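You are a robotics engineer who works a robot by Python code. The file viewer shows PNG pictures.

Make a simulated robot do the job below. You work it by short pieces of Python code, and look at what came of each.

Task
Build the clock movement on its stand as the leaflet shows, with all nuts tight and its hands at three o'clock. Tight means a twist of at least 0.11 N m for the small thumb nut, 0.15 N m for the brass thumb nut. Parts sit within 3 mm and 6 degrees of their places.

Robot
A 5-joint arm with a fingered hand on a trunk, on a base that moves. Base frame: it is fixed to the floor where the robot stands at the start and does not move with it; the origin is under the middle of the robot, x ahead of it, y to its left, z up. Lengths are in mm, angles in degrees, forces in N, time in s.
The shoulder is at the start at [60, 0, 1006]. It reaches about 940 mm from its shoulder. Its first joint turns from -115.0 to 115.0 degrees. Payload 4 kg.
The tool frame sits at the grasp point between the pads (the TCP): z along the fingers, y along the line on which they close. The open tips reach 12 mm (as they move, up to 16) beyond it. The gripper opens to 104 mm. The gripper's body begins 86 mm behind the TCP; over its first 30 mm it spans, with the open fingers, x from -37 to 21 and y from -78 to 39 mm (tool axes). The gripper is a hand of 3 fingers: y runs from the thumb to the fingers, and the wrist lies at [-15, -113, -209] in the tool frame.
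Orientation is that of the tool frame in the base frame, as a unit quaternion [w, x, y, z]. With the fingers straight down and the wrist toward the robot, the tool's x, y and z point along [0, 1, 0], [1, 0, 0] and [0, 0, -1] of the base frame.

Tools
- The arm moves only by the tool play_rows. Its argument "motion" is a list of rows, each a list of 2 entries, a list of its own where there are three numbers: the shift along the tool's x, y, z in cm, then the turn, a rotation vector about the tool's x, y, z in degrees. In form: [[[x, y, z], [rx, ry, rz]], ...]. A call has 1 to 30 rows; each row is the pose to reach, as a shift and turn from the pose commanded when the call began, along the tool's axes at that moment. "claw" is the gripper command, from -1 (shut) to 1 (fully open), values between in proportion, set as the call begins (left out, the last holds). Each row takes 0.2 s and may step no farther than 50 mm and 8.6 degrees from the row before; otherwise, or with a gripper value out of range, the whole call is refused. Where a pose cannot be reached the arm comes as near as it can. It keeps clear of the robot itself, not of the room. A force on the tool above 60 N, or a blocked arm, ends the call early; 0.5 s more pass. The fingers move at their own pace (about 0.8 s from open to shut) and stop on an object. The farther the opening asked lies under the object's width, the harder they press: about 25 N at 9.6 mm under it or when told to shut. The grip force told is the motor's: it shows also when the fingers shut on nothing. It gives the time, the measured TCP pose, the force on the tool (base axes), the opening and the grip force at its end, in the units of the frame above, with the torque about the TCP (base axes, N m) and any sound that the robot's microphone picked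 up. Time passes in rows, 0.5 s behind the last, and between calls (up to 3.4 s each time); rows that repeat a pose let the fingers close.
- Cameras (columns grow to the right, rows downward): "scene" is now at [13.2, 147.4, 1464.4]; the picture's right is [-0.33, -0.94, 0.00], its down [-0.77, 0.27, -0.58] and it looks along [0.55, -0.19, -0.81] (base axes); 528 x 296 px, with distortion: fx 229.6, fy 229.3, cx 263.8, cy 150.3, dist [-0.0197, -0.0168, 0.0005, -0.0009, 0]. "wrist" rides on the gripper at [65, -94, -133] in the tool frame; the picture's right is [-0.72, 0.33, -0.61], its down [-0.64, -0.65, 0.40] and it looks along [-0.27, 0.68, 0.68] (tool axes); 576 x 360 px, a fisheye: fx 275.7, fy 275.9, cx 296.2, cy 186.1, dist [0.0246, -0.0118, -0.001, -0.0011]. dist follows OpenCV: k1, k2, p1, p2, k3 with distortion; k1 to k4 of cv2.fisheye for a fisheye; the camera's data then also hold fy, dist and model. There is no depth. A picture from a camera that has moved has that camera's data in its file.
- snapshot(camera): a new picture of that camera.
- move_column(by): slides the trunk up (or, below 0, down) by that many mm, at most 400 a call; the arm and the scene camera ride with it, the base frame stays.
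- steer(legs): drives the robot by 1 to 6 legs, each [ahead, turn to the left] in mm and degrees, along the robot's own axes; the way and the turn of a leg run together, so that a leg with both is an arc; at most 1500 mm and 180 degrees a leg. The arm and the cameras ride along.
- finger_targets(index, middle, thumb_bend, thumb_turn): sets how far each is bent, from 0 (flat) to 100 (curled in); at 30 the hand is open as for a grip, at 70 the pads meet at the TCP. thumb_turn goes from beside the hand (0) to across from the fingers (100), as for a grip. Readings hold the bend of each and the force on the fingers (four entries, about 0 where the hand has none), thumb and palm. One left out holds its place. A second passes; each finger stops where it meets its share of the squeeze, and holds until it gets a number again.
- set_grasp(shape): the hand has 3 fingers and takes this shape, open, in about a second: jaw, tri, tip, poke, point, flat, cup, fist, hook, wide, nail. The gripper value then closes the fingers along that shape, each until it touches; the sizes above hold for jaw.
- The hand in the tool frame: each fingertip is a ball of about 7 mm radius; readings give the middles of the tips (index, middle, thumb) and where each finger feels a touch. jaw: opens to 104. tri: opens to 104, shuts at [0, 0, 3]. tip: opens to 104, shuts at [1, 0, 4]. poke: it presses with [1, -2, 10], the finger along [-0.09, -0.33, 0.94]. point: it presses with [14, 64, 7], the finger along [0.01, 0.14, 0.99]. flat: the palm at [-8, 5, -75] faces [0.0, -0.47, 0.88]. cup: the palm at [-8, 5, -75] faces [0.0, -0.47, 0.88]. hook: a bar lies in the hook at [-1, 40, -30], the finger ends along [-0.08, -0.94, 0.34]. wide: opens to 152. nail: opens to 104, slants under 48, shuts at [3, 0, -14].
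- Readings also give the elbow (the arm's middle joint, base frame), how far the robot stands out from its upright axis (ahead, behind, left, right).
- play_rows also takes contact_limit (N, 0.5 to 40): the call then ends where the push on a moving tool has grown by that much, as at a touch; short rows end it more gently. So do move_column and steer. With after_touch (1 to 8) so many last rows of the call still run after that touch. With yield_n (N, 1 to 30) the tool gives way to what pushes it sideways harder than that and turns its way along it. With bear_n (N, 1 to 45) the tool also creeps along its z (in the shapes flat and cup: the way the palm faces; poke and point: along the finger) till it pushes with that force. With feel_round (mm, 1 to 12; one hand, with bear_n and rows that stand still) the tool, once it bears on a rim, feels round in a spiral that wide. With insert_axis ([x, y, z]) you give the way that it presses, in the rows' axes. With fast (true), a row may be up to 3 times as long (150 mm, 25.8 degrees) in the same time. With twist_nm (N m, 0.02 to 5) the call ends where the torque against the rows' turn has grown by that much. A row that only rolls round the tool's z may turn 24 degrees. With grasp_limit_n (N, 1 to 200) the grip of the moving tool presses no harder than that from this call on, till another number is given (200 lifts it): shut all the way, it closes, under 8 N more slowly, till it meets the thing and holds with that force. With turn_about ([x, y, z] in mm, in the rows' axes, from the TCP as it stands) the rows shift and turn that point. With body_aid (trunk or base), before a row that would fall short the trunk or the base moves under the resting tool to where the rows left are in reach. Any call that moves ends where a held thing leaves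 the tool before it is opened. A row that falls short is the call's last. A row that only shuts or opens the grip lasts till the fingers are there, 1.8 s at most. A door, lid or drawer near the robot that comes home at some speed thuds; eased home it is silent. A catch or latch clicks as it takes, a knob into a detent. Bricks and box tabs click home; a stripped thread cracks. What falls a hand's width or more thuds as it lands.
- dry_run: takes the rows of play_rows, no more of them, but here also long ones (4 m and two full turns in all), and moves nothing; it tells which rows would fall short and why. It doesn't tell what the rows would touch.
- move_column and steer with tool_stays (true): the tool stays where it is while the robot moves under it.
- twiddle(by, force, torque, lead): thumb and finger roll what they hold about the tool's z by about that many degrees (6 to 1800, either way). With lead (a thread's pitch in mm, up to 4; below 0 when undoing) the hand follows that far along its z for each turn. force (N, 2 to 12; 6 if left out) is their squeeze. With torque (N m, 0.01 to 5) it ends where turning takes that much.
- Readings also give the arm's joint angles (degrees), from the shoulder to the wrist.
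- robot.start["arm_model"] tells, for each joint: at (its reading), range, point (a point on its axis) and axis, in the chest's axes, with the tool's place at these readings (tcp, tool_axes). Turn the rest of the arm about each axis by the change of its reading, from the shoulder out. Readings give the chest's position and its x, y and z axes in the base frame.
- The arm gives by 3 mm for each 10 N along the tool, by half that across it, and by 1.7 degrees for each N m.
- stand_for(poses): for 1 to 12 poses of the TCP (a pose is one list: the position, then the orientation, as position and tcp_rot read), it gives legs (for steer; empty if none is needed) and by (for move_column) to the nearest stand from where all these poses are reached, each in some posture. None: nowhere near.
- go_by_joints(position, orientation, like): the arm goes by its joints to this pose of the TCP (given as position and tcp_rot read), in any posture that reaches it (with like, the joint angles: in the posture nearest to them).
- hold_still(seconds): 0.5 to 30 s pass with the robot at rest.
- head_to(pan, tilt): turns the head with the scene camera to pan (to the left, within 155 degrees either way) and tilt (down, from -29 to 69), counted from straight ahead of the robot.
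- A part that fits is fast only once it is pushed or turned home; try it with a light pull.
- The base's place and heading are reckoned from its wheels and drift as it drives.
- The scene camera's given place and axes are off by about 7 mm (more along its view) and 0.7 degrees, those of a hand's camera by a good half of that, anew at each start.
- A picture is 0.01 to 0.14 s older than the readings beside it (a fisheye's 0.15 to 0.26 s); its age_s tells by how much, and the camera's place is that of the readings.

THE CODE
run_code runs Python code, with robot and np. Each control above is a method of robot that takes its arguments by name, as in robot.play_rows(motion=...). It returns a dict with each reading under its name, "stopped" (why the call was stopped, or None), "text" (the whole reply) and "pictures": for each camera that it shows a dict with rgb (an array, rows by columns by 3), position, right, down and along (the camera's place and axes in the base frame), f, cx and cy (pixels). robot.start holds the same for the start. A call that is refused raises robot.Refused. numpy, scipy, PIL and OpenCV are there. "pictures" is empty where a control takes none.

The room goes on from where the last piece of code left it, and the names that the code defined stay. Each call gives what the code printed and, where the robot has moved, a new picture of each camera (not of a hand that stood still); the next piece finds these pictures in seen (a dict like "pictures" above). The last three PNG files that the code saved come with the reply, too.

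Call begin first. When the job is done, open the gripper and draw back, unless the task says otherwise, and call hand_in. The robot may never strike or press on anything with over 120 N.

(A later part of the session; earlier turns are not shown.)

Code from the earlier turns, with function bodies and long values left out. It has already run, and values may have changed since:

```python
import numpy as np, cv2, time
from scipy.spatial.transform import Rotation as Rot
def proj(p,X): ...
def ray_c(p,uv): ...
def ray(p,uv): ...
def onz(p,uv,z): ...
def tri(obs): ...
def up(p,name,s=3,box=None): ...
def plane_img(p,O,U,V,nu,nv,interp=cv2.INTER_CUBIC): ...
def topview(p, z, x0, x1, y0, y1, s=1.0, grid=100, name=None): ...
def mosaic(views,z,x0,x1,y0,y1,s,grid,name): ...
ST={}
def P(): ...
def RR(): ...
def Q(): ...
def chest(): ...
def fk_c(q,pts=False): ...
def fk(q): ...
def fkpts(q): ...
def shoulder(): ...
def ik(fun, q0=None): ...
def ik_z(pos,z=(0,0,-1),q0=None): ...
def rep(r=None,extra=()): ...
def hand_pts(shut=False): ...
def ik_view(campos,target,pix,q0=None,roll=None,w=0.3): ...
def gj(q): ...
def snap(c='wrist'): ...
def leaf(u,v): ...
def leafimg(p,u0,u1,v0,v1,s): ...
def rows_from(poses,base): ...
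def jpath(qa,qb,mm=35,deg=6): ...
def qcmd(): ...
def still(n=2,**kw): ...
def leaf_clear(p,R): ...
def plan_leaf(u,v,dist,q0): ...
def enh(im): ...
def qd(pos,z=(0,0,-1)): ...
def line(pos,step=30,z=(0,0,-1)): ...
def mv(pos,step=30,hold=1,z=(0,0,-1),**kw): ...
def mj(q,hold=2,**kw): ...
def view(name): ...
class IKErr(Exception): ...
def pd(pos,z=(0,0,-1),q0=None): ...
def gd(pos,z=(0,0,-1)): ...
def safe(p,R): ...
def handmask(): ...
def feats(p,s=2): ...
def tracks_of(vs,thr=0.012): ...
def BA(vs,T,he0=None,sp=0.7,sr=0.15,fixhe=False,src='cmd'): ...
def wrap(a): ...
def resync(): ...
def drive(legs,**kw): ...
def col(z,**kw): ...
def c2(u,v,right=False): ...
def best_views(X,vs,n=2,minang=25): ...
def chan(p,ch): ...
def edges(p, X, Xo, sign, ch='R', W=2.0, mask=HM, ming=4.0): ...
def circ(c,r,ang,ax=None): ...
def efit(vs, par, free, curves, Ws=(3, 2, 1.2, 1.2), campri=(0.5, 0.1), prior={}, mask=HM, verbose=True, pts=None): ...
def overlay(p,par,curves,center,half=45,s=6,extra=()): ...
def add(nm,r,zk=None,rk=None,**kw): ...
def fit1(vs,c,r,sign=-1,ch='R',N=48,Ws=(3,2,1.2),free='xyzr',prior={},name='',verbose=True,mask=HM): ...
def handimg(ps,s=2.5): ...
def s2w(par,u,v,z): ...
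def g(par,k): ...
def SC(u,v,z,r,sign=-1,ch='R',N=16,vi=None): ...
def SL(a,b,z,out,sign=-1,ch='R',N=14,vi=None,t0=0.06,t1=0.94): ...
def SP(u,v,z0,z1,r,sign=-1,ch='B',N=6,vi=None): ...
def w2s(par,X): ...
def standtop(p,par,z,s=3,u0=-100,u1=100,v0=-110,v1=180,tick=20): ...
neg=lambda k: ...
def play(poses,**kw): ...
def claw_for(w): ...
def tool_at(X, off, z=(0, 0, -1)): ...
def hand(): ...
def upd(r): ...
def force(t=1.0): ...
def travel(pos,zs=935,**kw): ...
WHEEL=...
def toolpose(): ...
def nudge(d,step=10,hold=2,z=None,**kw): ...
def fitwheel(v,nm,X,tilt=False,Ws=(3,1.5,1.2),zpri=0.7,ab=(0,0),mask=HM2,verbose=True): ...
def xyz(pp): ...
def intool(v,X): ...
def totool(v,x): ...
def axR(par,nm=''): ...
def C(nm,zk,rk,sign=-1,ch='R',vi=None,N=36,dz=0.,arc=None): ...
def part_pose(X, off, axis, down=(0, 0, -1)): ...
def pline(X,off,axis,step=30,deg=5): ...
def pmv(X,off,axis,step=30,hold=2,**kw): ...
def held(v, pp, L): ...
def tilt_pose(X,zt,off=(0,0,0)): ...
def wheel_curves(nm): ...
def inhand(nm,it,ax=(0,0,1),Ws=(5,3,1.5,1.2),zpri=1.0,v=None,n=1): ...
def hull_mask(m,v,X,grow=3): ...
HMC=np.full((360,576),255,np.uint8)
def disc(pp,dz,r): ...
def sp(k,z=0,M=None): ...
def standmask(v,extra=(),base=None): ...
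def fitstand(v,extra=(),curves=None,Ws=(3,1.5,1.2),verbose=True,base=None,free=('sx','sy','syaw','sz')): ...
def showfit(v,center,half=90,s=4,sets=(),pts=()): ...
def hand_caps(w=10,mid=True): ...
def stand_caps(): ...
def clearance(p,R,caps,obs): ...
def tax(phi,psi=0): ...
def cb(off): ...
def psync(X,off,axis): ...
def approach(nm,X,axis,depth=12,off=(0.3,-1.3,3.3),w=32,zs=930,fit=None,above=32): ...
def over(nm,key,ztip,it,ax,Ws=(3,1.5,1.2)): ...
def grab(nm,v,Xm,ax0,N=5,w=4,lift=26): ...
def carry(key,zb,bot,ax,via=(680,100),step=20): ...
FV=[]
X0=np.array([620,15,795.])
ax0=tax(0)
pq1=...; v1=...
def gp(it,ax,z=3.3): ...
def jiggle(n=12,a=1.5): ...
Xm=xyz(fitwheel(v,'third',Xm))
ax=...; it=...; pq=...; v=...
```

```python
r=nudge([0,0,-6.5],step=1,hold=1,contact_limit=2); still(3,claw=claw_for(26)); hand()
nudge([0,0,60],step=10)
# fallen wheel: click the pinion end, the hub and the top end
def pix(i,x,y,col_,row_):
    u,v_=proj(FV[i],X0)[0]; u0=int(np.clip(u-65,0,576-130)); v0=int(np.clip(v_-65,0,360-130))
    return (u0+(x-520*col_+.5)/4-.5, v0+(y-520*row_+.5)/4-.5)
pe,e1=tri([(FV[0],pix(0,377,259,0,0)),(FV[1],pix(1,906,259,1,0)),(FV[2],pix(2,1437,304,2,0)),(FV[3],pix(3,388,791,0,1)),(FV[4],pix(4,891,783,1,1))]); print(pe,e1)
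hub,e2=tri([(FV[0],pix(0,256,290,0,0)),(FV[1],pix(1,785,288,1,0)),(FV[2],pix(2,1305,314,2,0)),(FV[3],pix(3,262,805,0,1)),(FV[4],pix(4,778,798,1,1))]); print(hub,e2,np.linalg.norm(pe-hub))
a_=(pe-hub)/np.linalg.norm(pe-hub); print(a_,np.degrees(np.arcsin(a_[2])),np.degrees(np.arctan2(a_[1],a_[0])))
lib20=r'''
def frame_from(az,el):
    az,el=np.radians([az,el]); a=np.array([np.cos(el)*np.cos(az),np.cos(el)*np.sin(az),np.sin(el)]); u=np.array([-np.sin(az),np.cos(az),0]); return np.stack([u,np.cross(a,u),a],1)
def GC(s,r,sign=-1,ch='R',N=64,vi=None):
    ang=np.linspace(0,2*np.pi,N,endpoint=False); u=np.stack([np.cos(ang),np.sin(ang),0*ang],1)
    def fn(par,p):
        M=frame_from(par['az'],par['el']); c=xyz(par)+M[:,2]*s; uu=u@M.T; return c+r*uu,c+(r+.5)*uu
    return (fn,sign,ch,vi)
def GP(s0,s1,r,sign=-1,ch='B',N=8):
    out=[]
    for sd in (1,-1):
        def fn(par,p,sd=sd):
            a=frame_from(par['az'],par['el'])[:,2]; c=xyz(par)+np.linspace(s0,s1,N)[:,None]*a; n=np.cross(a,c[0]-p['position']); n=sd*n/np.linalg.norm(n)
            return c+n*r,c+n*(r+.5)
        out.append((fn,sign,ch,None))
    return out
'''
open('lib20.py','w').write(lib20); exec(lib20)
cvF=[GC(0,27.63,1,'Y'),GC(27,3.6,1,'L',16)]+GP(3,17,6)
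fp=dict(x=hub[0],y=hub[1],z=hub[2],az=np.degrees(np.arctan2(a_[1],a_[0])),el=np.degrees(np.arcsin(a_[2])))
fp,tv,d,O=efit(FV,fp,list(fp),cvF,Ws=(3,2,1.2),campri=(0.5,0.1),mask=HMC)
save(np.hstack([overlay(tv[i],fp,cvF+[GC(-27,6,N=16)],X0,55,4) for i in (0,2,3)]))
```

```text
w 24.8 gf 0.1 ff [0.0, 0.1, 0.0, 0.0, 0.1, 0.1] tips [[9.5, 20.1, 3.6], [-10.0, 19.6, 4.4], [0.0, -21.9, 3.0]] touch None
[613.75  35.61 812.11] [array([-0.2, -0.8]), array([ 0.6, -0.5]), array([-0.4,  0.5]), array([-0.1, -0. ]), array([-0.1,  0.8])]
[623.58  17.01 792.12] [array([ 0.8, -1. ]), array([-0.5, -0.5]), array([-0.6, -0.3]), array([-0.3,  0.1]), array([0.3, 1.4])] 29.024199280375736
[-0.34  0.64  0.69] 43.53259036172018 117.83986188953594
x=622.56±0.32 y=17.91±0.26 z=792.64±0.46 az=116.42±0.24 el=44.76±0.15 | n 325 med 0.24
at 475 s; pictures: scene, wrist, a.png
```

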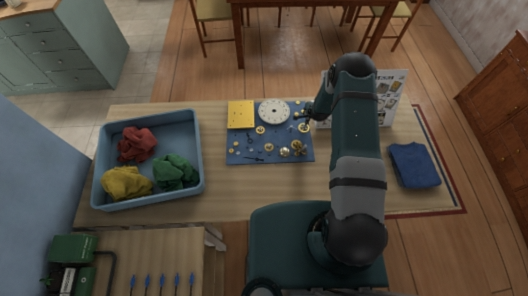

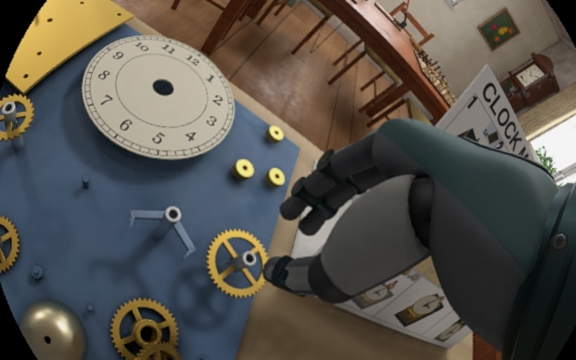

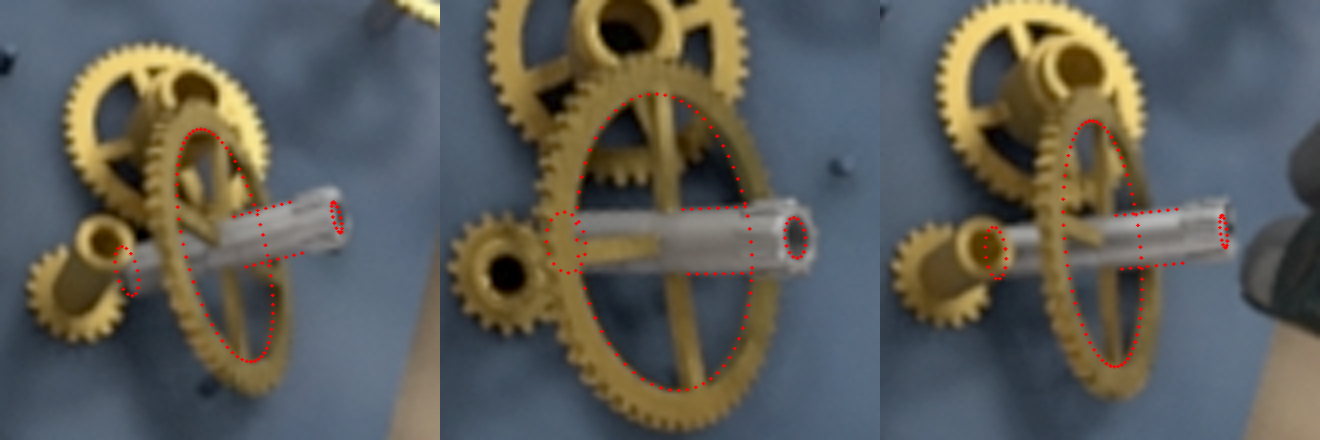

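```python
hub=xyz(fp); aw=frame_from(fp['az'],fp['el'])[:,2]; G=hub+aw*18
at=np.array([-np.sin(np.radians(75)),0,-np.cos(np.radians(75))]); off=np.array([0.6,-0.5,3.2])
def qof(p,R): return ik(lambda a,b,q: np.r_[a-p,300*Rot.from_matrix(R.T@b).as_rotvec()])[0]
def ppose(X,off,axis,down,q0):
    q,e=ik(lambda p,R,q: np.r_[p+R@off-X,300*(R@axis-down)],q0); return q,e
def lowest(p,R,w=20): return min(min((p+R@np.array(a))[2],(p+R@np.array(b))[2])-r for a,b,r in hand_caps(w))
q,e=ppose(G,off,at,aw,[0,60,90,0,30]); p,R=fk(q); print(q,e,R.T,lowest(p,R))
qg=q
Gt=np.array([765,20,800.])
for el,az in [(45,116),(30,105),(15,92),(0,78),(-15,62),(-30,48),(-38,42)]:
    q,e=ppose(Gt,off,at,frame_from(az,el)[:,2],q); p,R=fk(q); print(el,az,q,round(e,2),'y',R[:,1],'z',R[:,2],round(lowest(p,R)-Gt[2]))
```

```text
[  2.97  80.87 107.2  -56.87 -41.35] 6.133065329397003e-13 [[ 0.4  -0.77 -0.5 ]
 [-0.87 -0.49  0.05]
 [-0.29  0.41 -0.87]] 797.8849253004604
45 116 [  2.45  88.72 124.49 -82.83 -41.12] 0.0 y [-0.86 -0.5   0.07] z [-0.3   0.41 -0.86] -8
30 105 [  4.5   81.76 125.27 -66.61 -23.98] 0.0 y [-0.97 -0.26  0.  ] z [-0.07  0.25 -0.97] -8
15 92 [  6.99  73.06 118.54 -28.49  -3.24] 0.0 y [-0.94  0.06 -0.34] z [ 0.34 -0.   -0.94] -14
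0 78 [   5.    108.05  111.68 -115.     10.65] 31.63 y [-0.77  0.21  0.61] z [-0.63 -0.06 -0.78] -17
-15 62 [  10.21  107.09  112.85 -111.48   29.62] 0.0 y [-0.71  0.52  0.47] z [-0.63 -0.19 -0.75] -15
-30 48 [  11.36  105.4   114.4  -105.82   49.97] 0.0 y [-0.63  0.74  0.22] z [-0.65 -0.35 -0.68] -11
-38 42 [  11.62  107.77  112.11 -107.74   59.11] 0.0 y [-0.57  0.81  0.15] z [-0.71 -0.39 -0.59] -10
at 475 s; pictures: none, as the robot has not moved
```

```python
for phi in (30,10,-10,-30,-48):
    p,R=part_pose(Gt,off,tax(phi)); a=R@at; print(phi,qof(p,R),'el %.0f az %.0f'%(np.degrees(np.arcsin(a[2])),np.degrees(np.arctan2(a[1],a[0]))),round(lowest(p,R)-Gt[2]))
upd(robot.set_grasp(shape='tip')); still(2,claw=claw_for(30))
p,R=fk(qg); vert=R.T@np.array([0,0,-1.])
pmv(G-R[:,2]*70+[0,0,20],off,vert,hold=0); psync(G-R[:,2]*70+[0,0,20],off,vert)
pmv(G-R[:,2]*22,off,vert,step=15,hold=3)
def fitF(v,fp,free='xyz'):
    f,_,_,O=efit([v],fp,list(free) if isinstance(free,str) else free,cvF,Ws=(3,2,1.2),campri=None,prior={'z':0.7},mask=HMC); return f
v=view(); f1=fitF(v,fp); d=xyz(f1)+aw*18-totool(v,off); print(d@ST['cmd'][1])
r=pmv(cb(off)+d,off,vert,step=4,hold=2,contact_limit=2); rep()
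v=view(); f1=fitF(v,fp); d=xyz(f1)+aw*18-totool(v,off); print(d@ST['cmd'][1])
save(overlay(v,f1,cvF,G,70,5))
```

```text
30 [  2.14  86.52 124.98 -77.76 -43.81] el 45 az 122 -8
10 [  5.43  80.97 125.17 -64.3  -16.33] el 25 az 98 -8
-10 [  9.07  82.4  125.14 -65.7   16.34] el 5 az 69 -8
-30 [ 11.1   90.41 123.75 -80.42  43.82] el -15 az 46 -7
-48 [ 11.65 100.86 118.11 -96.69  61.55] el -33 az 34 -7
x=620.23±0.95 y=19.89±0.34 z=792.72±0.68 | n 33 med 0.32
[-1.89  1.48 23.33]
pos [613.2  28.4 808.4] z [-0.29  0.41 -0.87] yawY -150.5 F [-0.9, -0.8, 0.1] M [0.02, -0.01, -0.03] w 30.6 gf 0.0 stop: None
x=625.29±1.40 y=16.96±0.34 z=792.84±0.67 | n 16 med 0.61
[ 3.48 -4.43 -2.59]
at 483 s; pictures: scene, wrist, a.png
```

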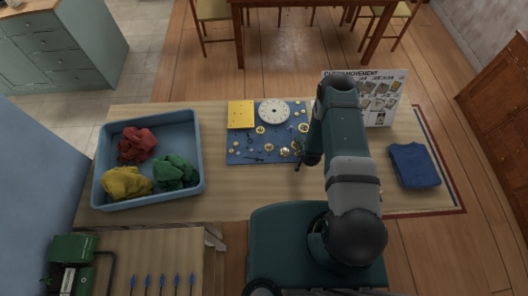

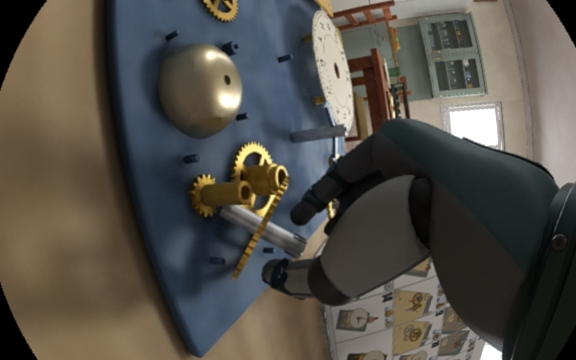

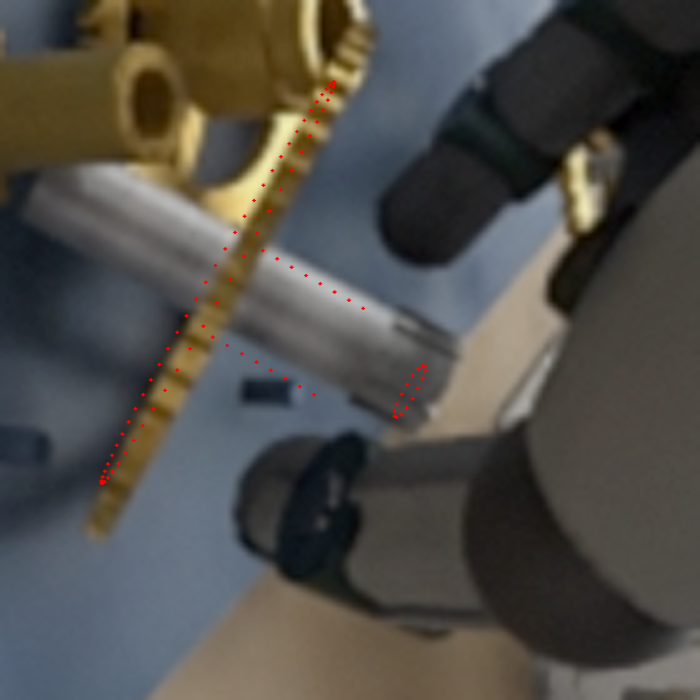

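```python
d=G-totool(v,off); print(d@ST['cmd'][1]); pmv(cb(off)+d,off,vert,hold=3); v=view(); print((G-totool(v,off))@ST['cmd'][1])
cvP=GP(3,17,6)+GP(-22,-6,6)
save(showfit(v,G,60,6,[(fp,cvP+[GC(0,35),GC(27,6,N=16)],(255,0,0))],[(totool(v,off),(0,255,0)),(G,(255,255,0))]+[(totool(v,t),(0,255,255)) for t in ST['fingertips']]))
```

```text
[ 1.75 -2.53 -1.25]
[-0.34  1.19 -0.7 ]
at 484 s; pictures: scene, wrist, a.png
```

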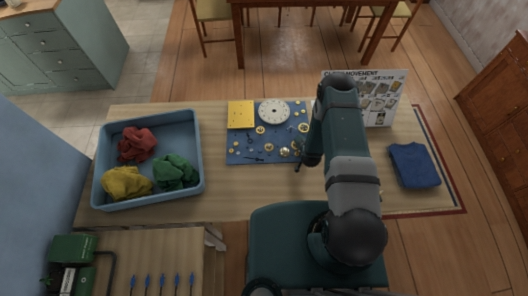

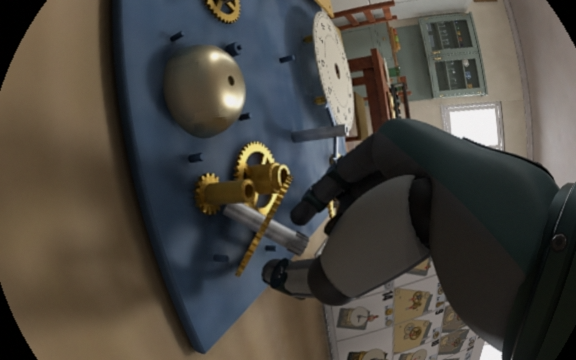

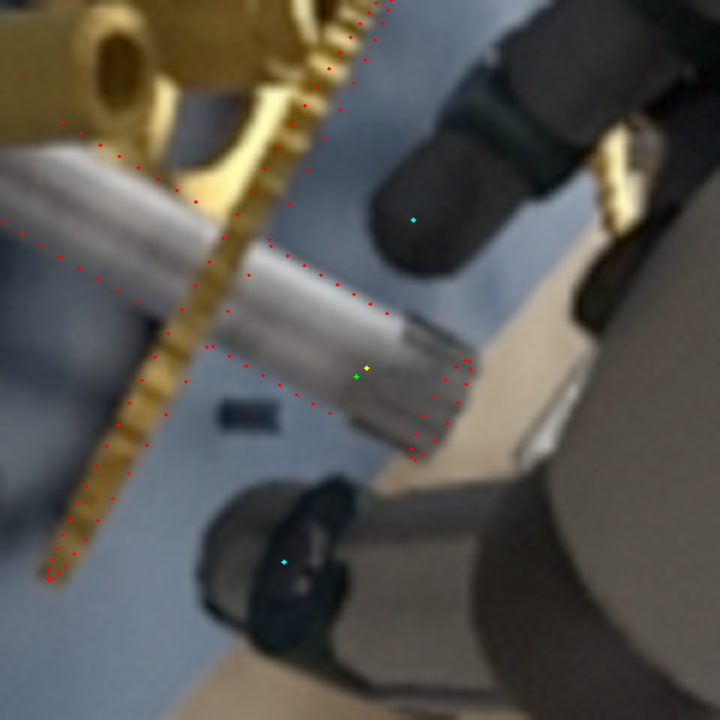

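```python
r=still(5,claw=claw_for(5.5),grasp_limit_n=5); hand()
r=pmv(cb(off)+[0,6,20],off,vert,step=5,hold=0); hand()
v=view(); im1=overlay(v,{},[],totool(v,off),70,4); t1=ST.get('touch')
if not r['stopped']:
    ps=[]; old=ST['cmd']
    for w in ([690,38,826],[745,30,812]):
        q=pline(w,off,vert,18); ps+=q; ST['cmd']=q[-1]
    ST['cmd']=old; r=play(ps); rep(); hand()
v=view(); save(np.hstack([im1,overlay(v,{},[],totool(v,off),70,4)]))
```

```text
w 6.7 gf 4.6 ff [3.1, 0.1, 0.0, 0.1, 2.9, 0.0] tips [[1.4, 8.9, 4.4], [-9.2, -3.2, -56.3], [-0.3, -11.7, 2.6]] touch [[2.3, 4.6, 0.7], None, [0.6, -6.2, -0.8]]
  extra: {'stopped in row 5': 'the held thing left the tool; the commanded pose is now the measured one'}
  w 6.6 gf 3.6 ff [0.0, 0.0, 0.0, 0.0, 0.0, 0.0] tips [[1.9, 4.8, 2.4], [-9.3, -2.4, -53.4], [0.2, -8.5, 1.8]] touch None
at 488 s; pictures: scene, wrist, a.png
```

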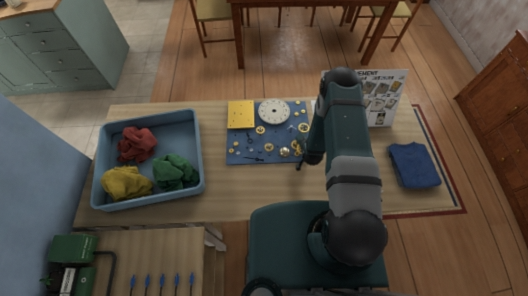

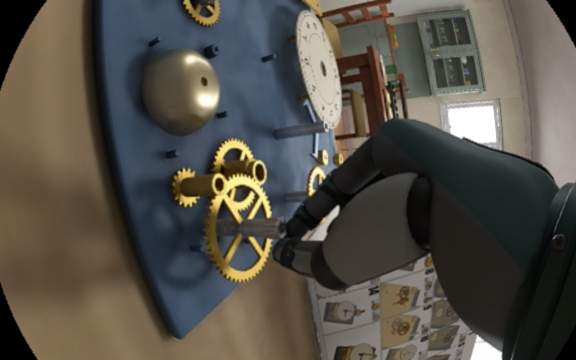

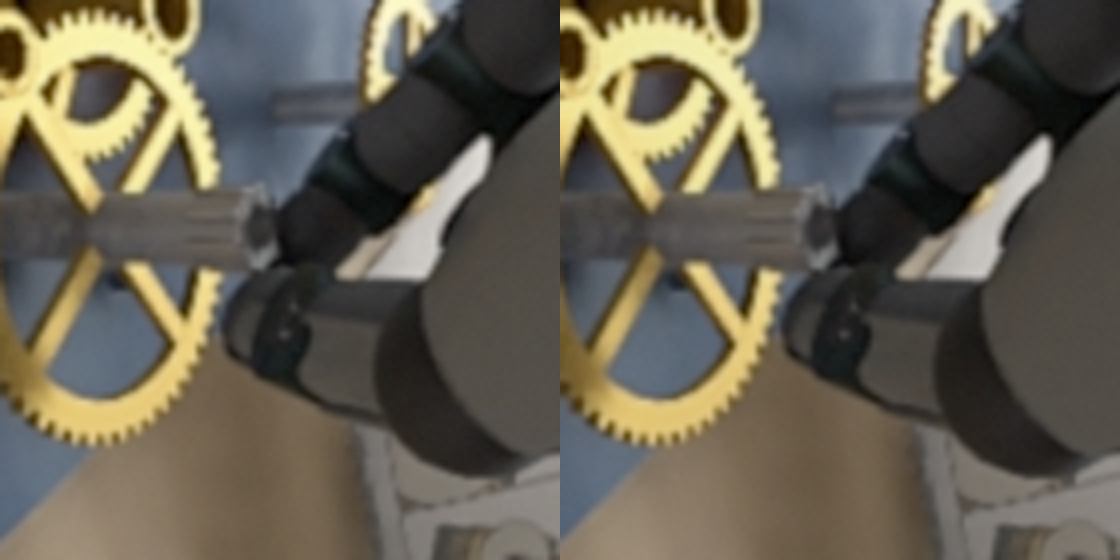

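```python
R=ST['cmd'][1]; mv(P()+[0,10,45],z=R[:,2],step=8); mj(qd((660,70,885))[0]); gd((660,70,885)); FV=[]
for pos in [(690,70,880),(620,90,880),(570,70,880),(650,30,880)]:
    mv(pos,hold=3); FV.append(view())
X0=np.array([620,25,795.])
save(np.vstack([np.hstack([overlay(FV[i],{},[],X0,65,4) for i in ii]) for ii in ((0,1),(2,3))]))
```

```text
at 497 s; pictures: scene, wrist, a.png
```

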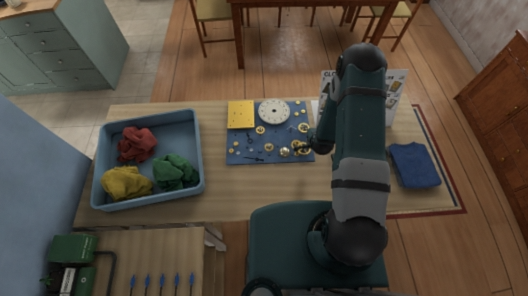

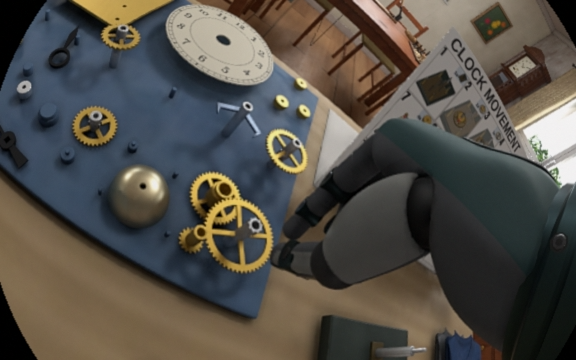

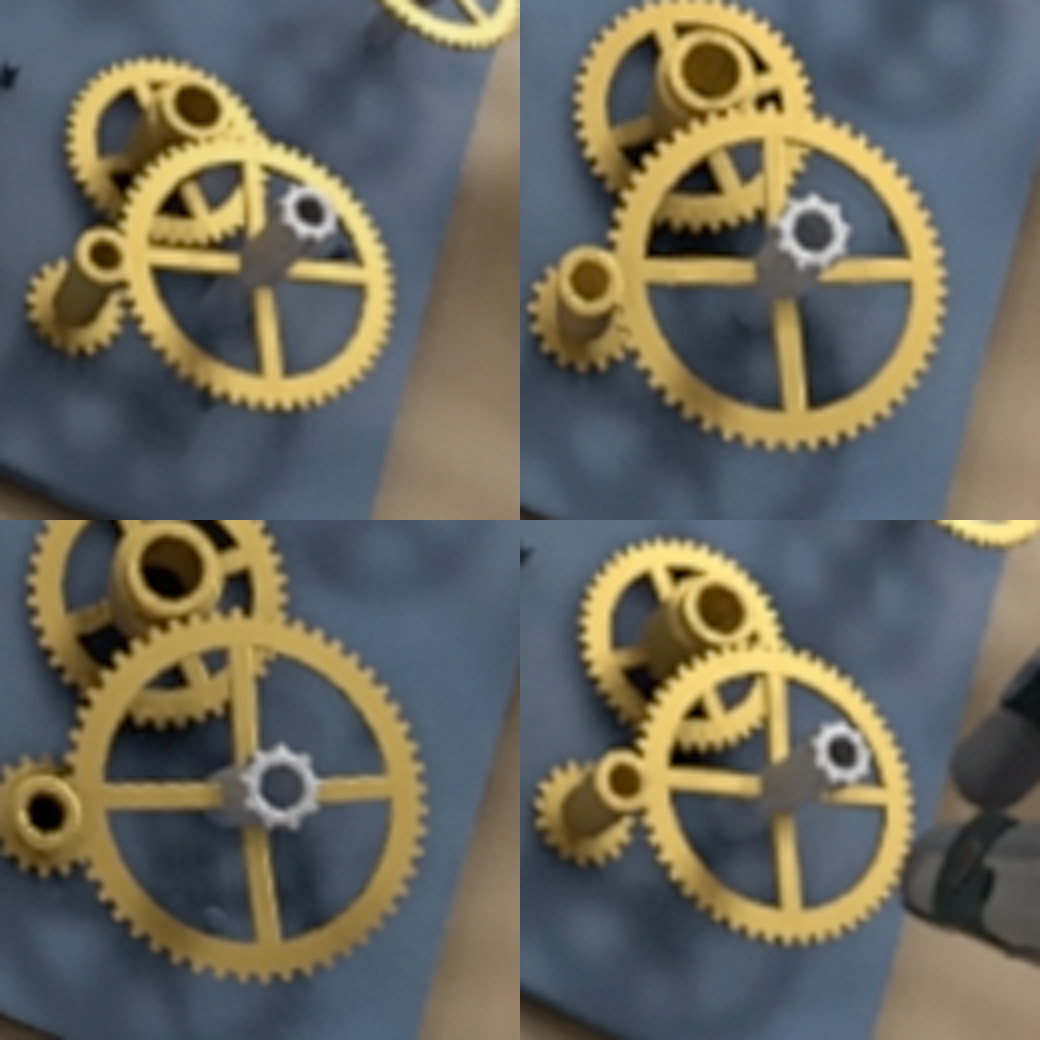

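```python
WHEEL['cinv']=dict(top=6.3,hole=3.6,rings=[(-27,27.63,1)],L=54,R=[(-27,35.5)])
def pix(i,x,y,col_,row_):
    u,v_=proj(FV[i],X0)[0]; u0=int(np.clip(u-65,0,576-130)); v0=int(np.clip(v_-65,0,360-130))
    return (u0+(x-520*col_+.5)/4-.5, v0+(y-520*row_+.5)/4-.5)
pe,e1=tri([(FV[0],pix(0,311,211,0,0)),(FV[1],pix(1,815,232,1,0)),(FV[2],pix(2,282,787,0,1)),(FV[3],pix(3,843,753,1,1))]); print(pe,e1)
ci,tv,d,O=efit(FV,dict(x=pe[0],y=pe[1],z=pe[2],a=0,b=0),list('xyzab'),wheel_curves('cinv')[1:],Ws=(4,2,1.2),campri=(0.5,0.1),mask=HMC)
for nm,c,r_,sg in [('cannon',[643.8,-4.4,801],6.3,-1),('cannon hole',[643.8,-4.4,801],3.7,1),('hourw hole',[592,-4.8,795.5],6.6,1),('hourw rim',[592,-4.8,775.5],20.6,1)]: fit1(tv,c,r_,sg,name=nm,Ws=(2,1.2),mask=HMC)
off=np.array([0,0,3.7])
for Gt in ([760,-200,795.],[750,-120,795.]):
  for phi in (20,-20,-50,-78):
    try:
        p,R=part_pose(Gt,off,tax(phi)); a=R@(-tax(20)); q=qof(p,R); print(phi,q,'el %.0f az %.0f'%(np.degrees(np.arcsin(a[2])),np.degrees(np.arctan2(a[1],a[0]))),round(lowest(p,R)-Gt[2]),fkpts(q)[2:4].round().tolist())
    except IKErr as e: print(phi,e)
```

```text
[622.89  24.26 824.84] [array([ 0. , -0.2]), array([-1.1, -0.5]), array([ 1.1, -0. ]), array([-0. ,  0.6])]
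x=622.82±0.28 y=24.00±0.27 z=824.94±0.35 a=-0.13±0.16 b=0.01±0.16 | n 308 med 0.12
cannon: x=642.60±0.16 y=-4.18±0.17 z=798.07±0.44 r=6.82±0.11 | n 54 med 0.21
cannon hole: x=643.94±0.17 y=-5.07±0.11 z=799.14±0.49 r=4.40±0.08 | n 63 med 0.32
hourw hole: x=590.89±0.13 y=-6.96±0.05 z=795.76±0.24 r=6.35±0.04 | n 192 med 0.12
hourw rim: x=591.13±0.17 y=-7.02±0.06 z=776.10±0.37 r=20.54±0.05 | n 137 med 0.15
20 [-30.54  80.73 117.93 -60.05 -31.16] el 90 az -158 -8 [[806.0, -180.0, 1348.0], [873.0, -140.0, 1000.0]]
-20 [-24.84  83.01 117.87 -62.26  31.18] el 50 az 91 -7 [[789.0, -150.0, 1335.0], [872.0, -111.0, 990.0]]
-50 [-23.67  98.01 112.02 -89.16  63.22] el 20 az 69 -7 [[796.0, -140.0, 1246.0], [928.0, -80.0, 920.0]]
-78 [ -23.84  115.08   93.99 -109.53   82.72] el -8 az 62 -26 [[832.0, -124.0, 1153.0], [959.0, -66.0, 825.0]]
20 [-18.93  81.8  120.89 -64.08 -31.16] el 90 az -160 -8 [[776.0, -118.0, 1342.0], [872.0, -84.0, 1000.0]]
-20 [-12.85  84.24 120.69 -66.3   31.18] el 50 az 79 -7 [[765.0, -83.0, 1327.0], [878.0, -56.0, 990.0]]
-50 [-11.6   99.81 114.02 -92.96  63.22] el 20 az 57 -7 [[777.0, -73.0, 1236.0], [940.0, -38.0, 920.0]]
-78 [ -11.78  116.79   95.59 -112.83   82.72] el -8 az 50 -26 [[818.0, -65.0, 1144.0], [973.0, -31.0, 825.0]]
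at 497 s; pictures: none, as the robot has not moved
```

```python
def wheel_curves(nm):
    W=WHEEL[nm]; cv=[C('','z',W['top'],-1,W.get('ch','B'),None,20)] if W['top'] else []
    if W.get('hole',3.1): cv.append(C('','z',W.get('hole',3.1),1,'L',None,20))
    for dz,r,sg in W['rings']: cv.append(C('','z',r,sg,'R',None,64,dz=dz))
    return cv
WHEEL['cinv']['top']=None
mv((660,30,900)); col(1230); upd(robot.set_grasp(shape='tri'))
ax0=tax(20); offT=np.array([0,0.5,3.7])
v,Xm=approach('cinv',xyz(ci),ax0,depth=14.5,off=offT,w=28,zs=880); rep()
save(overlay(v,dict(x=Xm[0],y=Xm[1],z=Xm[2]),wheel_curves('cinv'),Xm-[0,0,20],70,5))
```

```text
Traceback (most recent call last):
  File "code66", line 9, in <module>
    v,Xm=approach('cinv',xyz(ci),ax0,depth=14.5,off=offT,w=28,zs=880); rep()
         ~~~~~~~~^^^^^^^^^^^^^^^^^^^^^^^^^^^^^^^^^^^^^^^^^^^^^^^^^^^^
Refused: row 1 steps farther than a row can; nothing moved
at 505 s; pictures: scene, wrist
```

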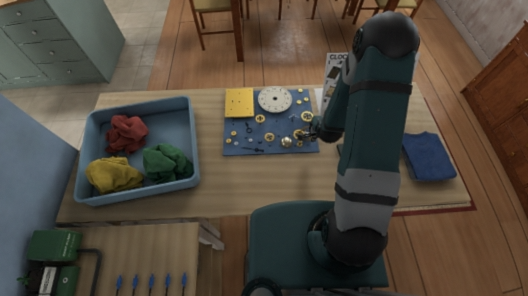

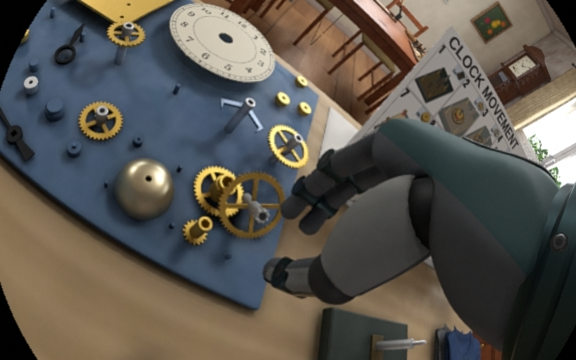

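```python
lib21=r'''
def col(z):
    by=z-shoulder()[2]
    if abs(by)<3: return
    low=P()[2]+min(by,0)
    kw={'tool_stays':True} if low<940 else {}
    r=upd(robot.move_column(by=float(by),**kw)); ST['cmd']=(P(),RR()); ST['cmd_lost']=True
    if r['stopped']: print('COL stopped',r['stopped'])
    return r
def densify(poses,mm=40,deg=7):
    out=[]; a=ST['cmd']
    for b in poses:
        rv=Rot.from_matrix(a[1].T@b[1]).as_rotvec(); n=int(max(1,np.ceil(np.linalg.norm(b[0]-a[0])/mm),np.ceil(np.degrees(np.linalg.norm(rv))/deg)))
        out+=[(a[0]+(b[0]-a[0])*k/n,a[1]@Rot.from_rotvec(rv*k/n).as_matrix()) for k in range(1,n+1)]; a=b
    return out
def pline(X,off,axis,step=30,deg=3.5):
    p,R=ST['cmd']; off=np.array(off,float); axis=np.array(axis,float)/np.linalg.norm(axis); a=p+R@off; X=np.array(X,float); d0=R@axis
    n=max(1,int(np.ceil(max(np.linalg.norm(X-a)/step,np.degrees(np.arccos(np.clip(-d0[2],-1,1)))/deg))))
    out=[]
    for k in range(1,n+1):
        d=d0*(1-k/n)+np.array([0,0,-1.])*k/n; out.append(part_pose(a+(X-a)*k/n,off,axis,d/np.linalg.norm(d)))
    return densify(out)
'''
open('lib21.py','w').write(lib21); exec(lib21)
rep(); gd((670,50,890)); FV=[]
for pos in [(690,70,880),(620,90,880),(570,70,880),(650,30,880)]:
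    mv(pos,hold=3); FV.append(view())
X0=np.array([620,25,795.])
save(np.vstack([np.hstack([overlay(FV[i],{},[],X0,65,4) for i in ii]) for ii in ((0,1),(2,3))]))
```

```text
pos [660.7  30.2 880.4] z [ 0.  0. -1.] yawY 173.8 F [0.1, 0.2, 0.5] M [0.0, -0.01, -0.02] w 27.0 gf 0.0 stop: None
at 511 s; pictures: scene, wrist, a.png
```

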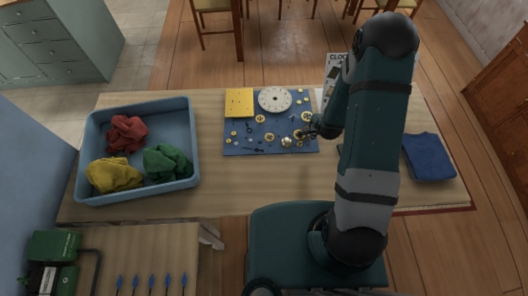

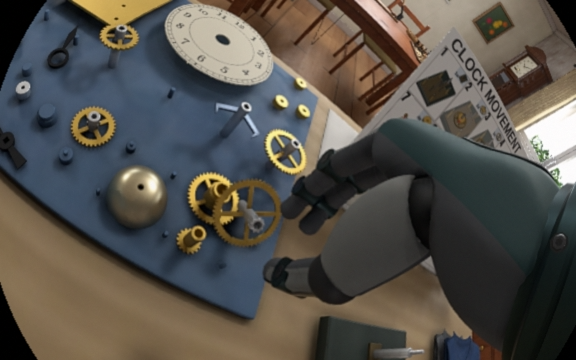

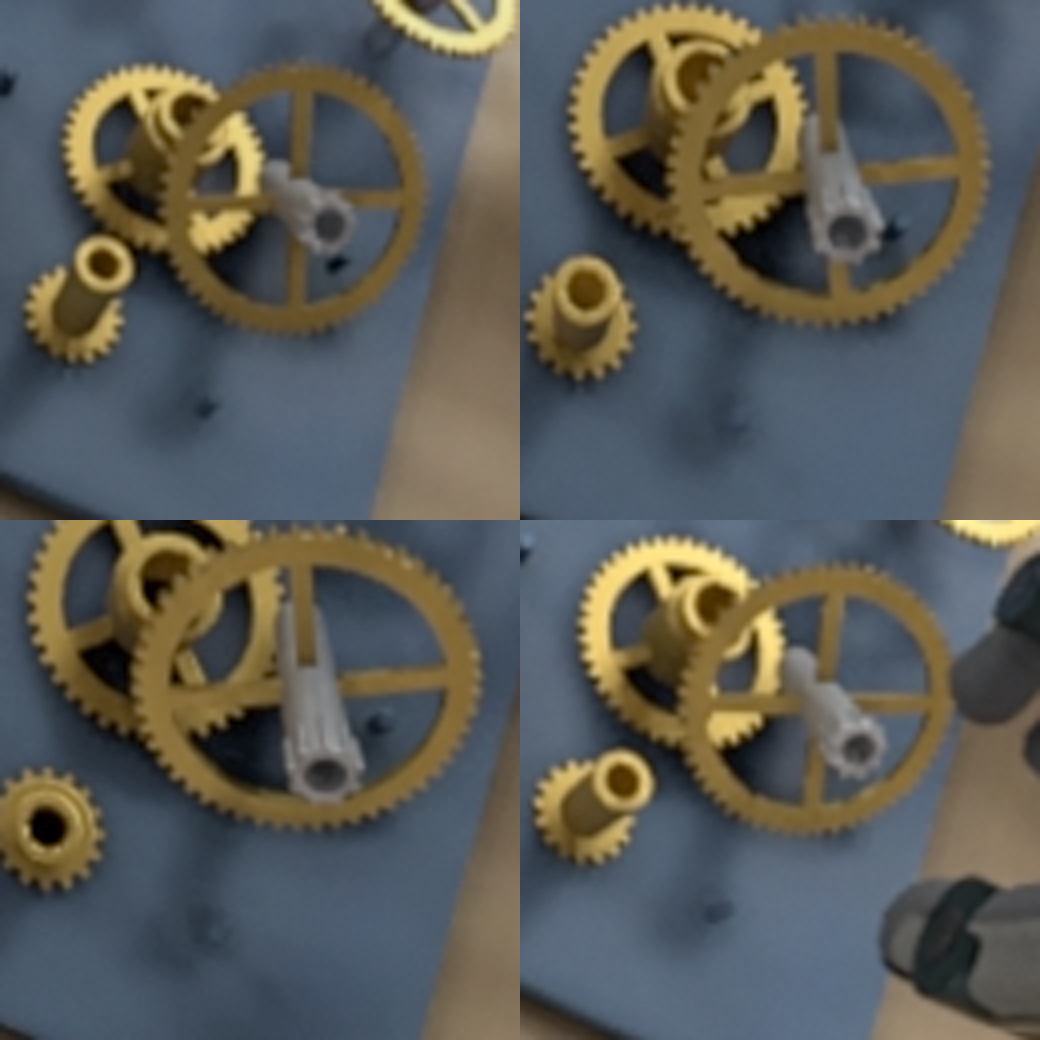

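```python
pe,e1=tri([(FV[0],pix(0,332,224,0,0)),(FV[1],pix(1,848,232,1,0)),(FV[2],pix(2,323,772,0,1)),(FV[3],pix(3,861,747,1,1))]); print(pe,e1)
hub,e2=tri([(FV[0],pix(0,298,200,0,0)),(FV[1],pix(1,832,177,1,0)),(FV[2],pix(2,310,686,0,1)),(FV[3],pix(3,822,703,1,1))]); print(hub,e2,np.linalg.norm(pe-hub))
a_=(pe-hub)/np.linalg.norm(pe-hub)
cvF=[GC(0,27.63,1,'Y'),GC(27,3.6,1,'L',16)]
fp=dict(x=hub[0],y=hub[1],z=hub[2],az=np.degrees(np.arctan2(a_[1],a_[0])),el=np.degrees(np.arcsin(a_[2])))
fp,tv,d,O=efit(FV,fp,list(fp),cvF,Ws=(3,2,1.2),campri=(0.5,0.1),mask=HMC)
hub=xyz(fp); aw=frame_from(fp['az'],fp['el'])[:,2]; G=hub+aw*12.5
p,R=part_pose(G,offT,ax0,-aw); qg=qof(p,R); print(qg,R.T,lowest(p,R,28),fkpts(qg)[3])
M_=frame_from(fp['az'],fp['el']); rim=[hub+M_@np.array([35*np.cos(a),35*np.sin(a),0]) for a in np.linspace(0,2*np.pi,13)]
print(clearance(p,R,hand_caps(28,False),{i:(rim[i],rim[i+1],1) for i in range(12)}))
save(np.hstack([overlay(tv[i],fp,cvF+[GC(-27,6,N=16)],hub,55,4) for i in (0,2,3)]))
```

```text
[615.01  31.31 815.76] [array([-0.8, -0.8]), array([ 0. , -1.5]), array([1.4, 0.8]), array([-0.3,  1.4])]
[596.61  26.56 792.98] [array([-0.4, -0.4]), array([ 0. , -1.2]), array([0.6, 0.4]), array([-0.2,  1.1])] 29.663666448825346
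x=596.76±0.33 y=26.71±0.29 z=792.72±0.43 az=16.78±0.30 el=47.89±0.20 | n 241 med 0.17
[  5.22  83.47 114.87 -97.71  -9.42] [[-0.05 -0.99 -0.16]
 [-0.75 -0.07  0.66]
 [-0.67  0.15 -0.73]] 781.2422949176791 [832.05  19.53 884.47]
{0: 22.7, 1: 13.8, 2: 10.0, 3: 10.9, 4: 16.9, 5: 26.7, 6: 22.2, 7: 13.3, 8: 10.1, 9: 11.3, 10: 18.3, 11: 28.4}
at 511 s; pictures: a.png
```

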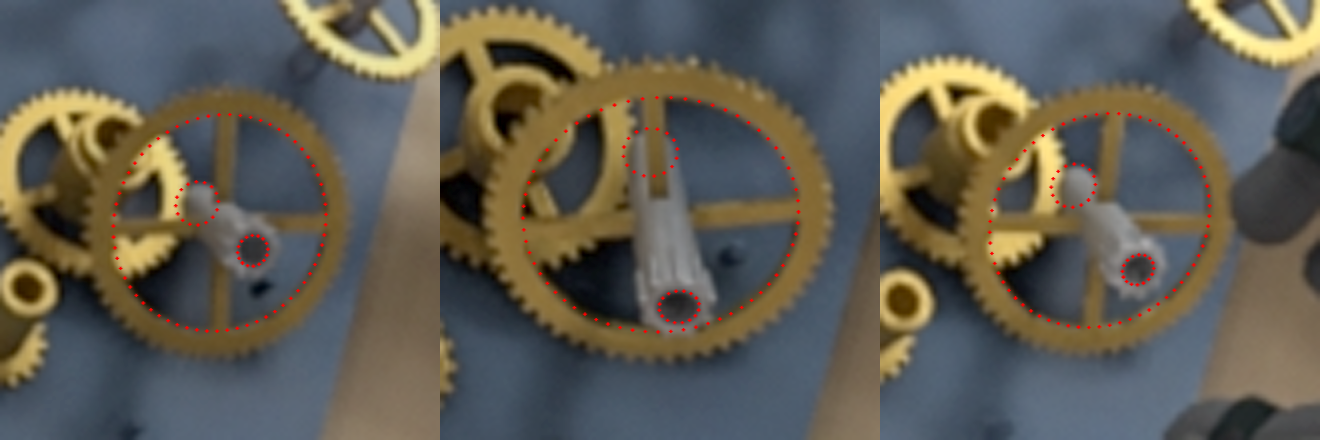

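```python
G=hub+aw*13.5; p,R=part_pose(G,offT,ax0,-aw); vert=R.T@np.array([0,0,-1.])
print(clearance(p,R,hand_caps(26,False),{'cannon':((644,-4.4,772),(644,-4.4,796),6.5),'hourw':((591,-7,772),(591,-7,787),11)}))
still(2,claw=claw_for(26))
pmv(G+aw*50+[0,0,35],offT,vert,hold=0); psync(G+aw*50+[0,0,35],offT,vert); pmv(G+aw*50,offT,vert,hold=0); pmv(G+aw*28,offT,vert,step=12,hold=3)
v=view(); f1=fitF(v,fp); d=xyz(f1)+aw*13.5-totool(v,offT); print(d@ST['cmd'][1])
r=pmv(cb(offT)+d,offT,vert,step=4,hold=2,contact_limit=2); rep()
v=view(); f1=fitF(v,fp); d=xyz(f1)+aw*13.5-totool(v,offT); print(d@ST['cmd'][1])
save(showfit(v,G,70,5,[(f1,cvF,(255,0,0))],[(totool(v,offT),(0,255,0))]))
```

```text
{'cannon': 14.6, 'hourw': 26.2}
x=595.93±0.54 y=26.94±0.22 z=793.92±0.19 | n 41 med 0.23
[ 9.47  1.93 26.39]
pos [606.6  29.5 806.8] z [-0.67  0.15 -0.73] yawY -174.8 F [0.8, -1.0, -0.2] M [-0.02, 0.01, 0.0] w 25.5 gf 0.0 stop: None
x=598.52±0.89 y=26.16±0.31 z=793.13±0.34 | n 25 med 0.18
[ 1.02 -3.14 -1.63]
at 519 s; pictures: scene, wrist, a.png
```

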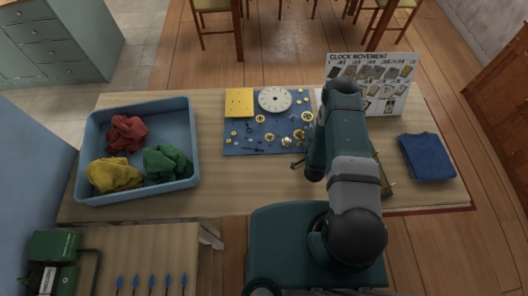

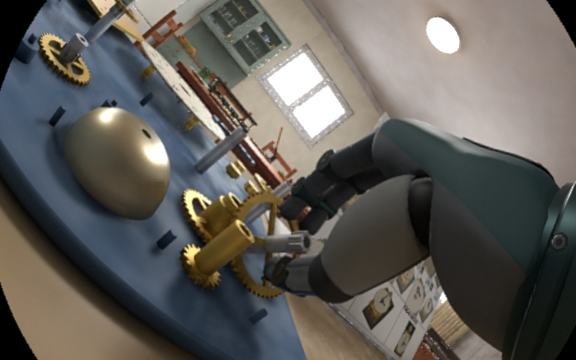

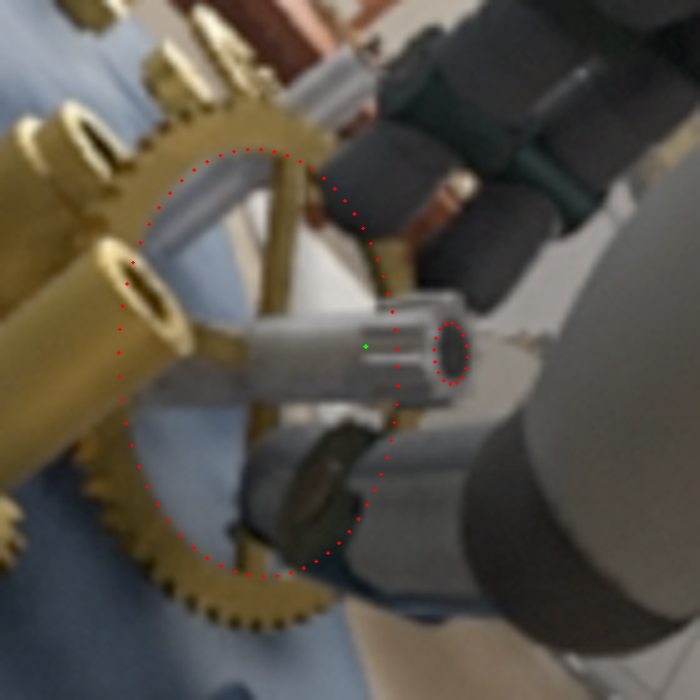

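```python
f1,_,_,O=efit([v],fp,list('xyz'),cvF,Ws=(3,2,1.2),campri=None,prior={'x':.6,'y':.6,'z':0.6},mask=HMC)
d=xyz(f1)+aw*13.5-totool(v,offT); print(d@ST['cmd'][1]); pmv(cb(offT)+d*0.8,offT,vert,hold=2)
r=still(6,claw=claw_for(3.2),grasp_limit_n=12); hand()
r=pmv(cb(offT)+[2,2,8],offT,vert,step=2,hold=1); hand()
v=view(); f2=dict(f1); f2['z']+=8; f2['x']+=2; f2['y']+=2
f2,_,_,O=efit([v],f2,list(f2),cvF,Ws=(4,2,1.2),campri=None,prior={'x':2,'y':2,'z':2,'az':6,'el':6},mask=HMC)
a2=frame_from(f2['az'],f2['el'])[:,2]; print(intool(v,xyz(f2)+13.5*a2),-a2@v['tool'][1])
save(showfit(v,G,70,5,[(f2,cvF,(255,0,0))],[(totool(v,offT),(0,255,0))]))
```

```text
x=597.12±0.49 y=26.63±0.19 z=792.65±0.20 | n 25 med 0.24
[ 0.7  -2.45 -0.27]
  w 6.0 gf 6.1 ff [2.0, 1.7, 0.0, 0.0, 3.1, 0.1] tips [[8.5, 8.4, 4.2], [-9.4, 8.7, 4.2], [-0.1, -10.0, 2.5]] touch [[5.8, 4.3, 4.6], [-5.9, 5.5, 2.1], [0.0, -3.6, 2.4]]
  w 5.9 gf 5.6 ff [0.7, 1.2, 0.0, 0.1, 1.5, 0.0] tips [[8.7, 7.6, 4.2], [-8.5, 8.6, 3.2], [-0.2, -10.7, 3.7]] touch [[4.2, 2.9, 3.5], [-5.3, 5.0, 2.2], [-0.6, -4.1, 2.7]]
x=599.75±0.64 y=31.08±0.28 z=800.43±0.37 az=3.77±1.66 el=55.05±0.79 | n 33 med 0.13
[-0.72  0.42  3.23] [ 0.2  -0.12  0.97]
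at 524 s; pictures: scene, wrist, a.png
```

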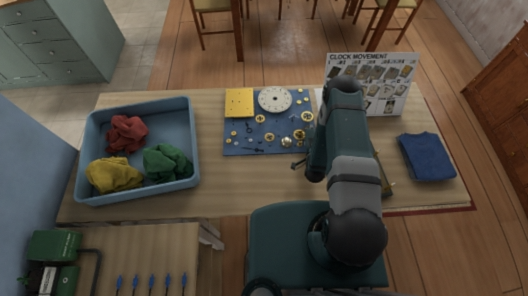

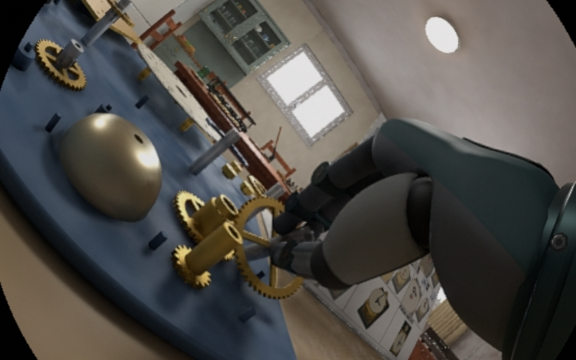

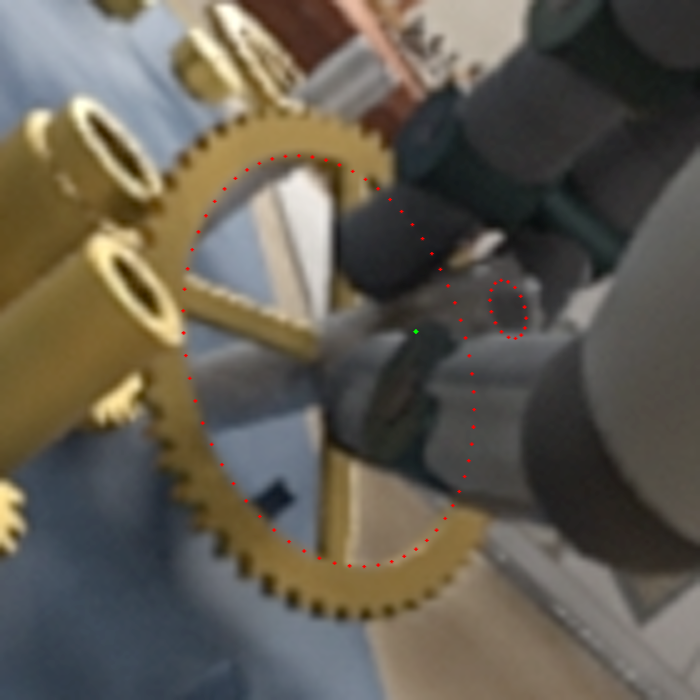

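```python
def chain(steps):
    ps=[]; old=ST['cmd']
    try:
        for X,off,axis,st in steps:
            q=pline(X,off,axis,st); ps+=q; ST['cmd']=q[-1]
    finally: ST['cmd']=old
    return ps
c=cb(offT)
ps=chain([([c[0]+5,c[1]+4,848],offT,vert,12),([735,0,845],offT,tax(0),20),([750,-100,828],offT,tax(-35),20),([760,-200,812],offT,tax(-72),20)])
print(len(ps),min(lowest(*x,10) for x in ps))
r=play(ps+ps[-1:]); rep(); hand()
v=view(); R_=v['tool'][1]; a0=R_@np.array([-0.1,0.05,-1]); a0/=np.linalg.norm(a0); h0=totool(v,offT)-13.5*a0
f2=dict(x=h0[0],y=h0[1],z=h0[2],az=np.degrees(np.arctan2(a0[1],a0[0])),el=np.degrees(np.arcsin(a0[2])))
f2,_,_,O=efit([v],f2,list(f2),cvF,Ws=(6,4,2,1.2),campri=None,prior={'x':2,'y':2,'z':2,'az':8,'el':8},mask=HMC)
a2=frame_from(f2['az'],f2['el'])[:,2]; print(intool(v,xyz(f2)+13.5*a2),-a2@v['tool'][1])
save(showfit(v,h0,70,5,[(f2,cvF,(255,0,0))],[(totool(v,offT),(0,255,0))]))
```

```text
38 800.594809375378
pos [ 762.1 -198.7  813. ] z [-0.43 -0.85 -0.31] yawY 153.3 F [-0.6, 0.7, 0.4] M [0.0, -0.01, 0.0] w 4.4 gf 3.2 stop: None
  w 4.4 gf 3.2 ff [1.4, 2.4, 0.0, 0.0, 2.6, 0.1] tips [[8.7, 7.6, 4.2], [-9.0, 9.4, 3.8], [0.4, -9.6, 4.1]] touch [[4.6, 4.3, 2.0], [-4.9, 4.3, 6.6], [0.9, -3.9, 2.8]]
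x=755.64±1.76 y=-213.15±1.54 z=807.83±1.66 az=59.28±5.49 el=8.67±5.31 | n 8 med 0.26
[-2.05 -2.06  4.04] [0.16 0.07 0.98]
at 533 s; pictures: scene, wrist, a.png
```

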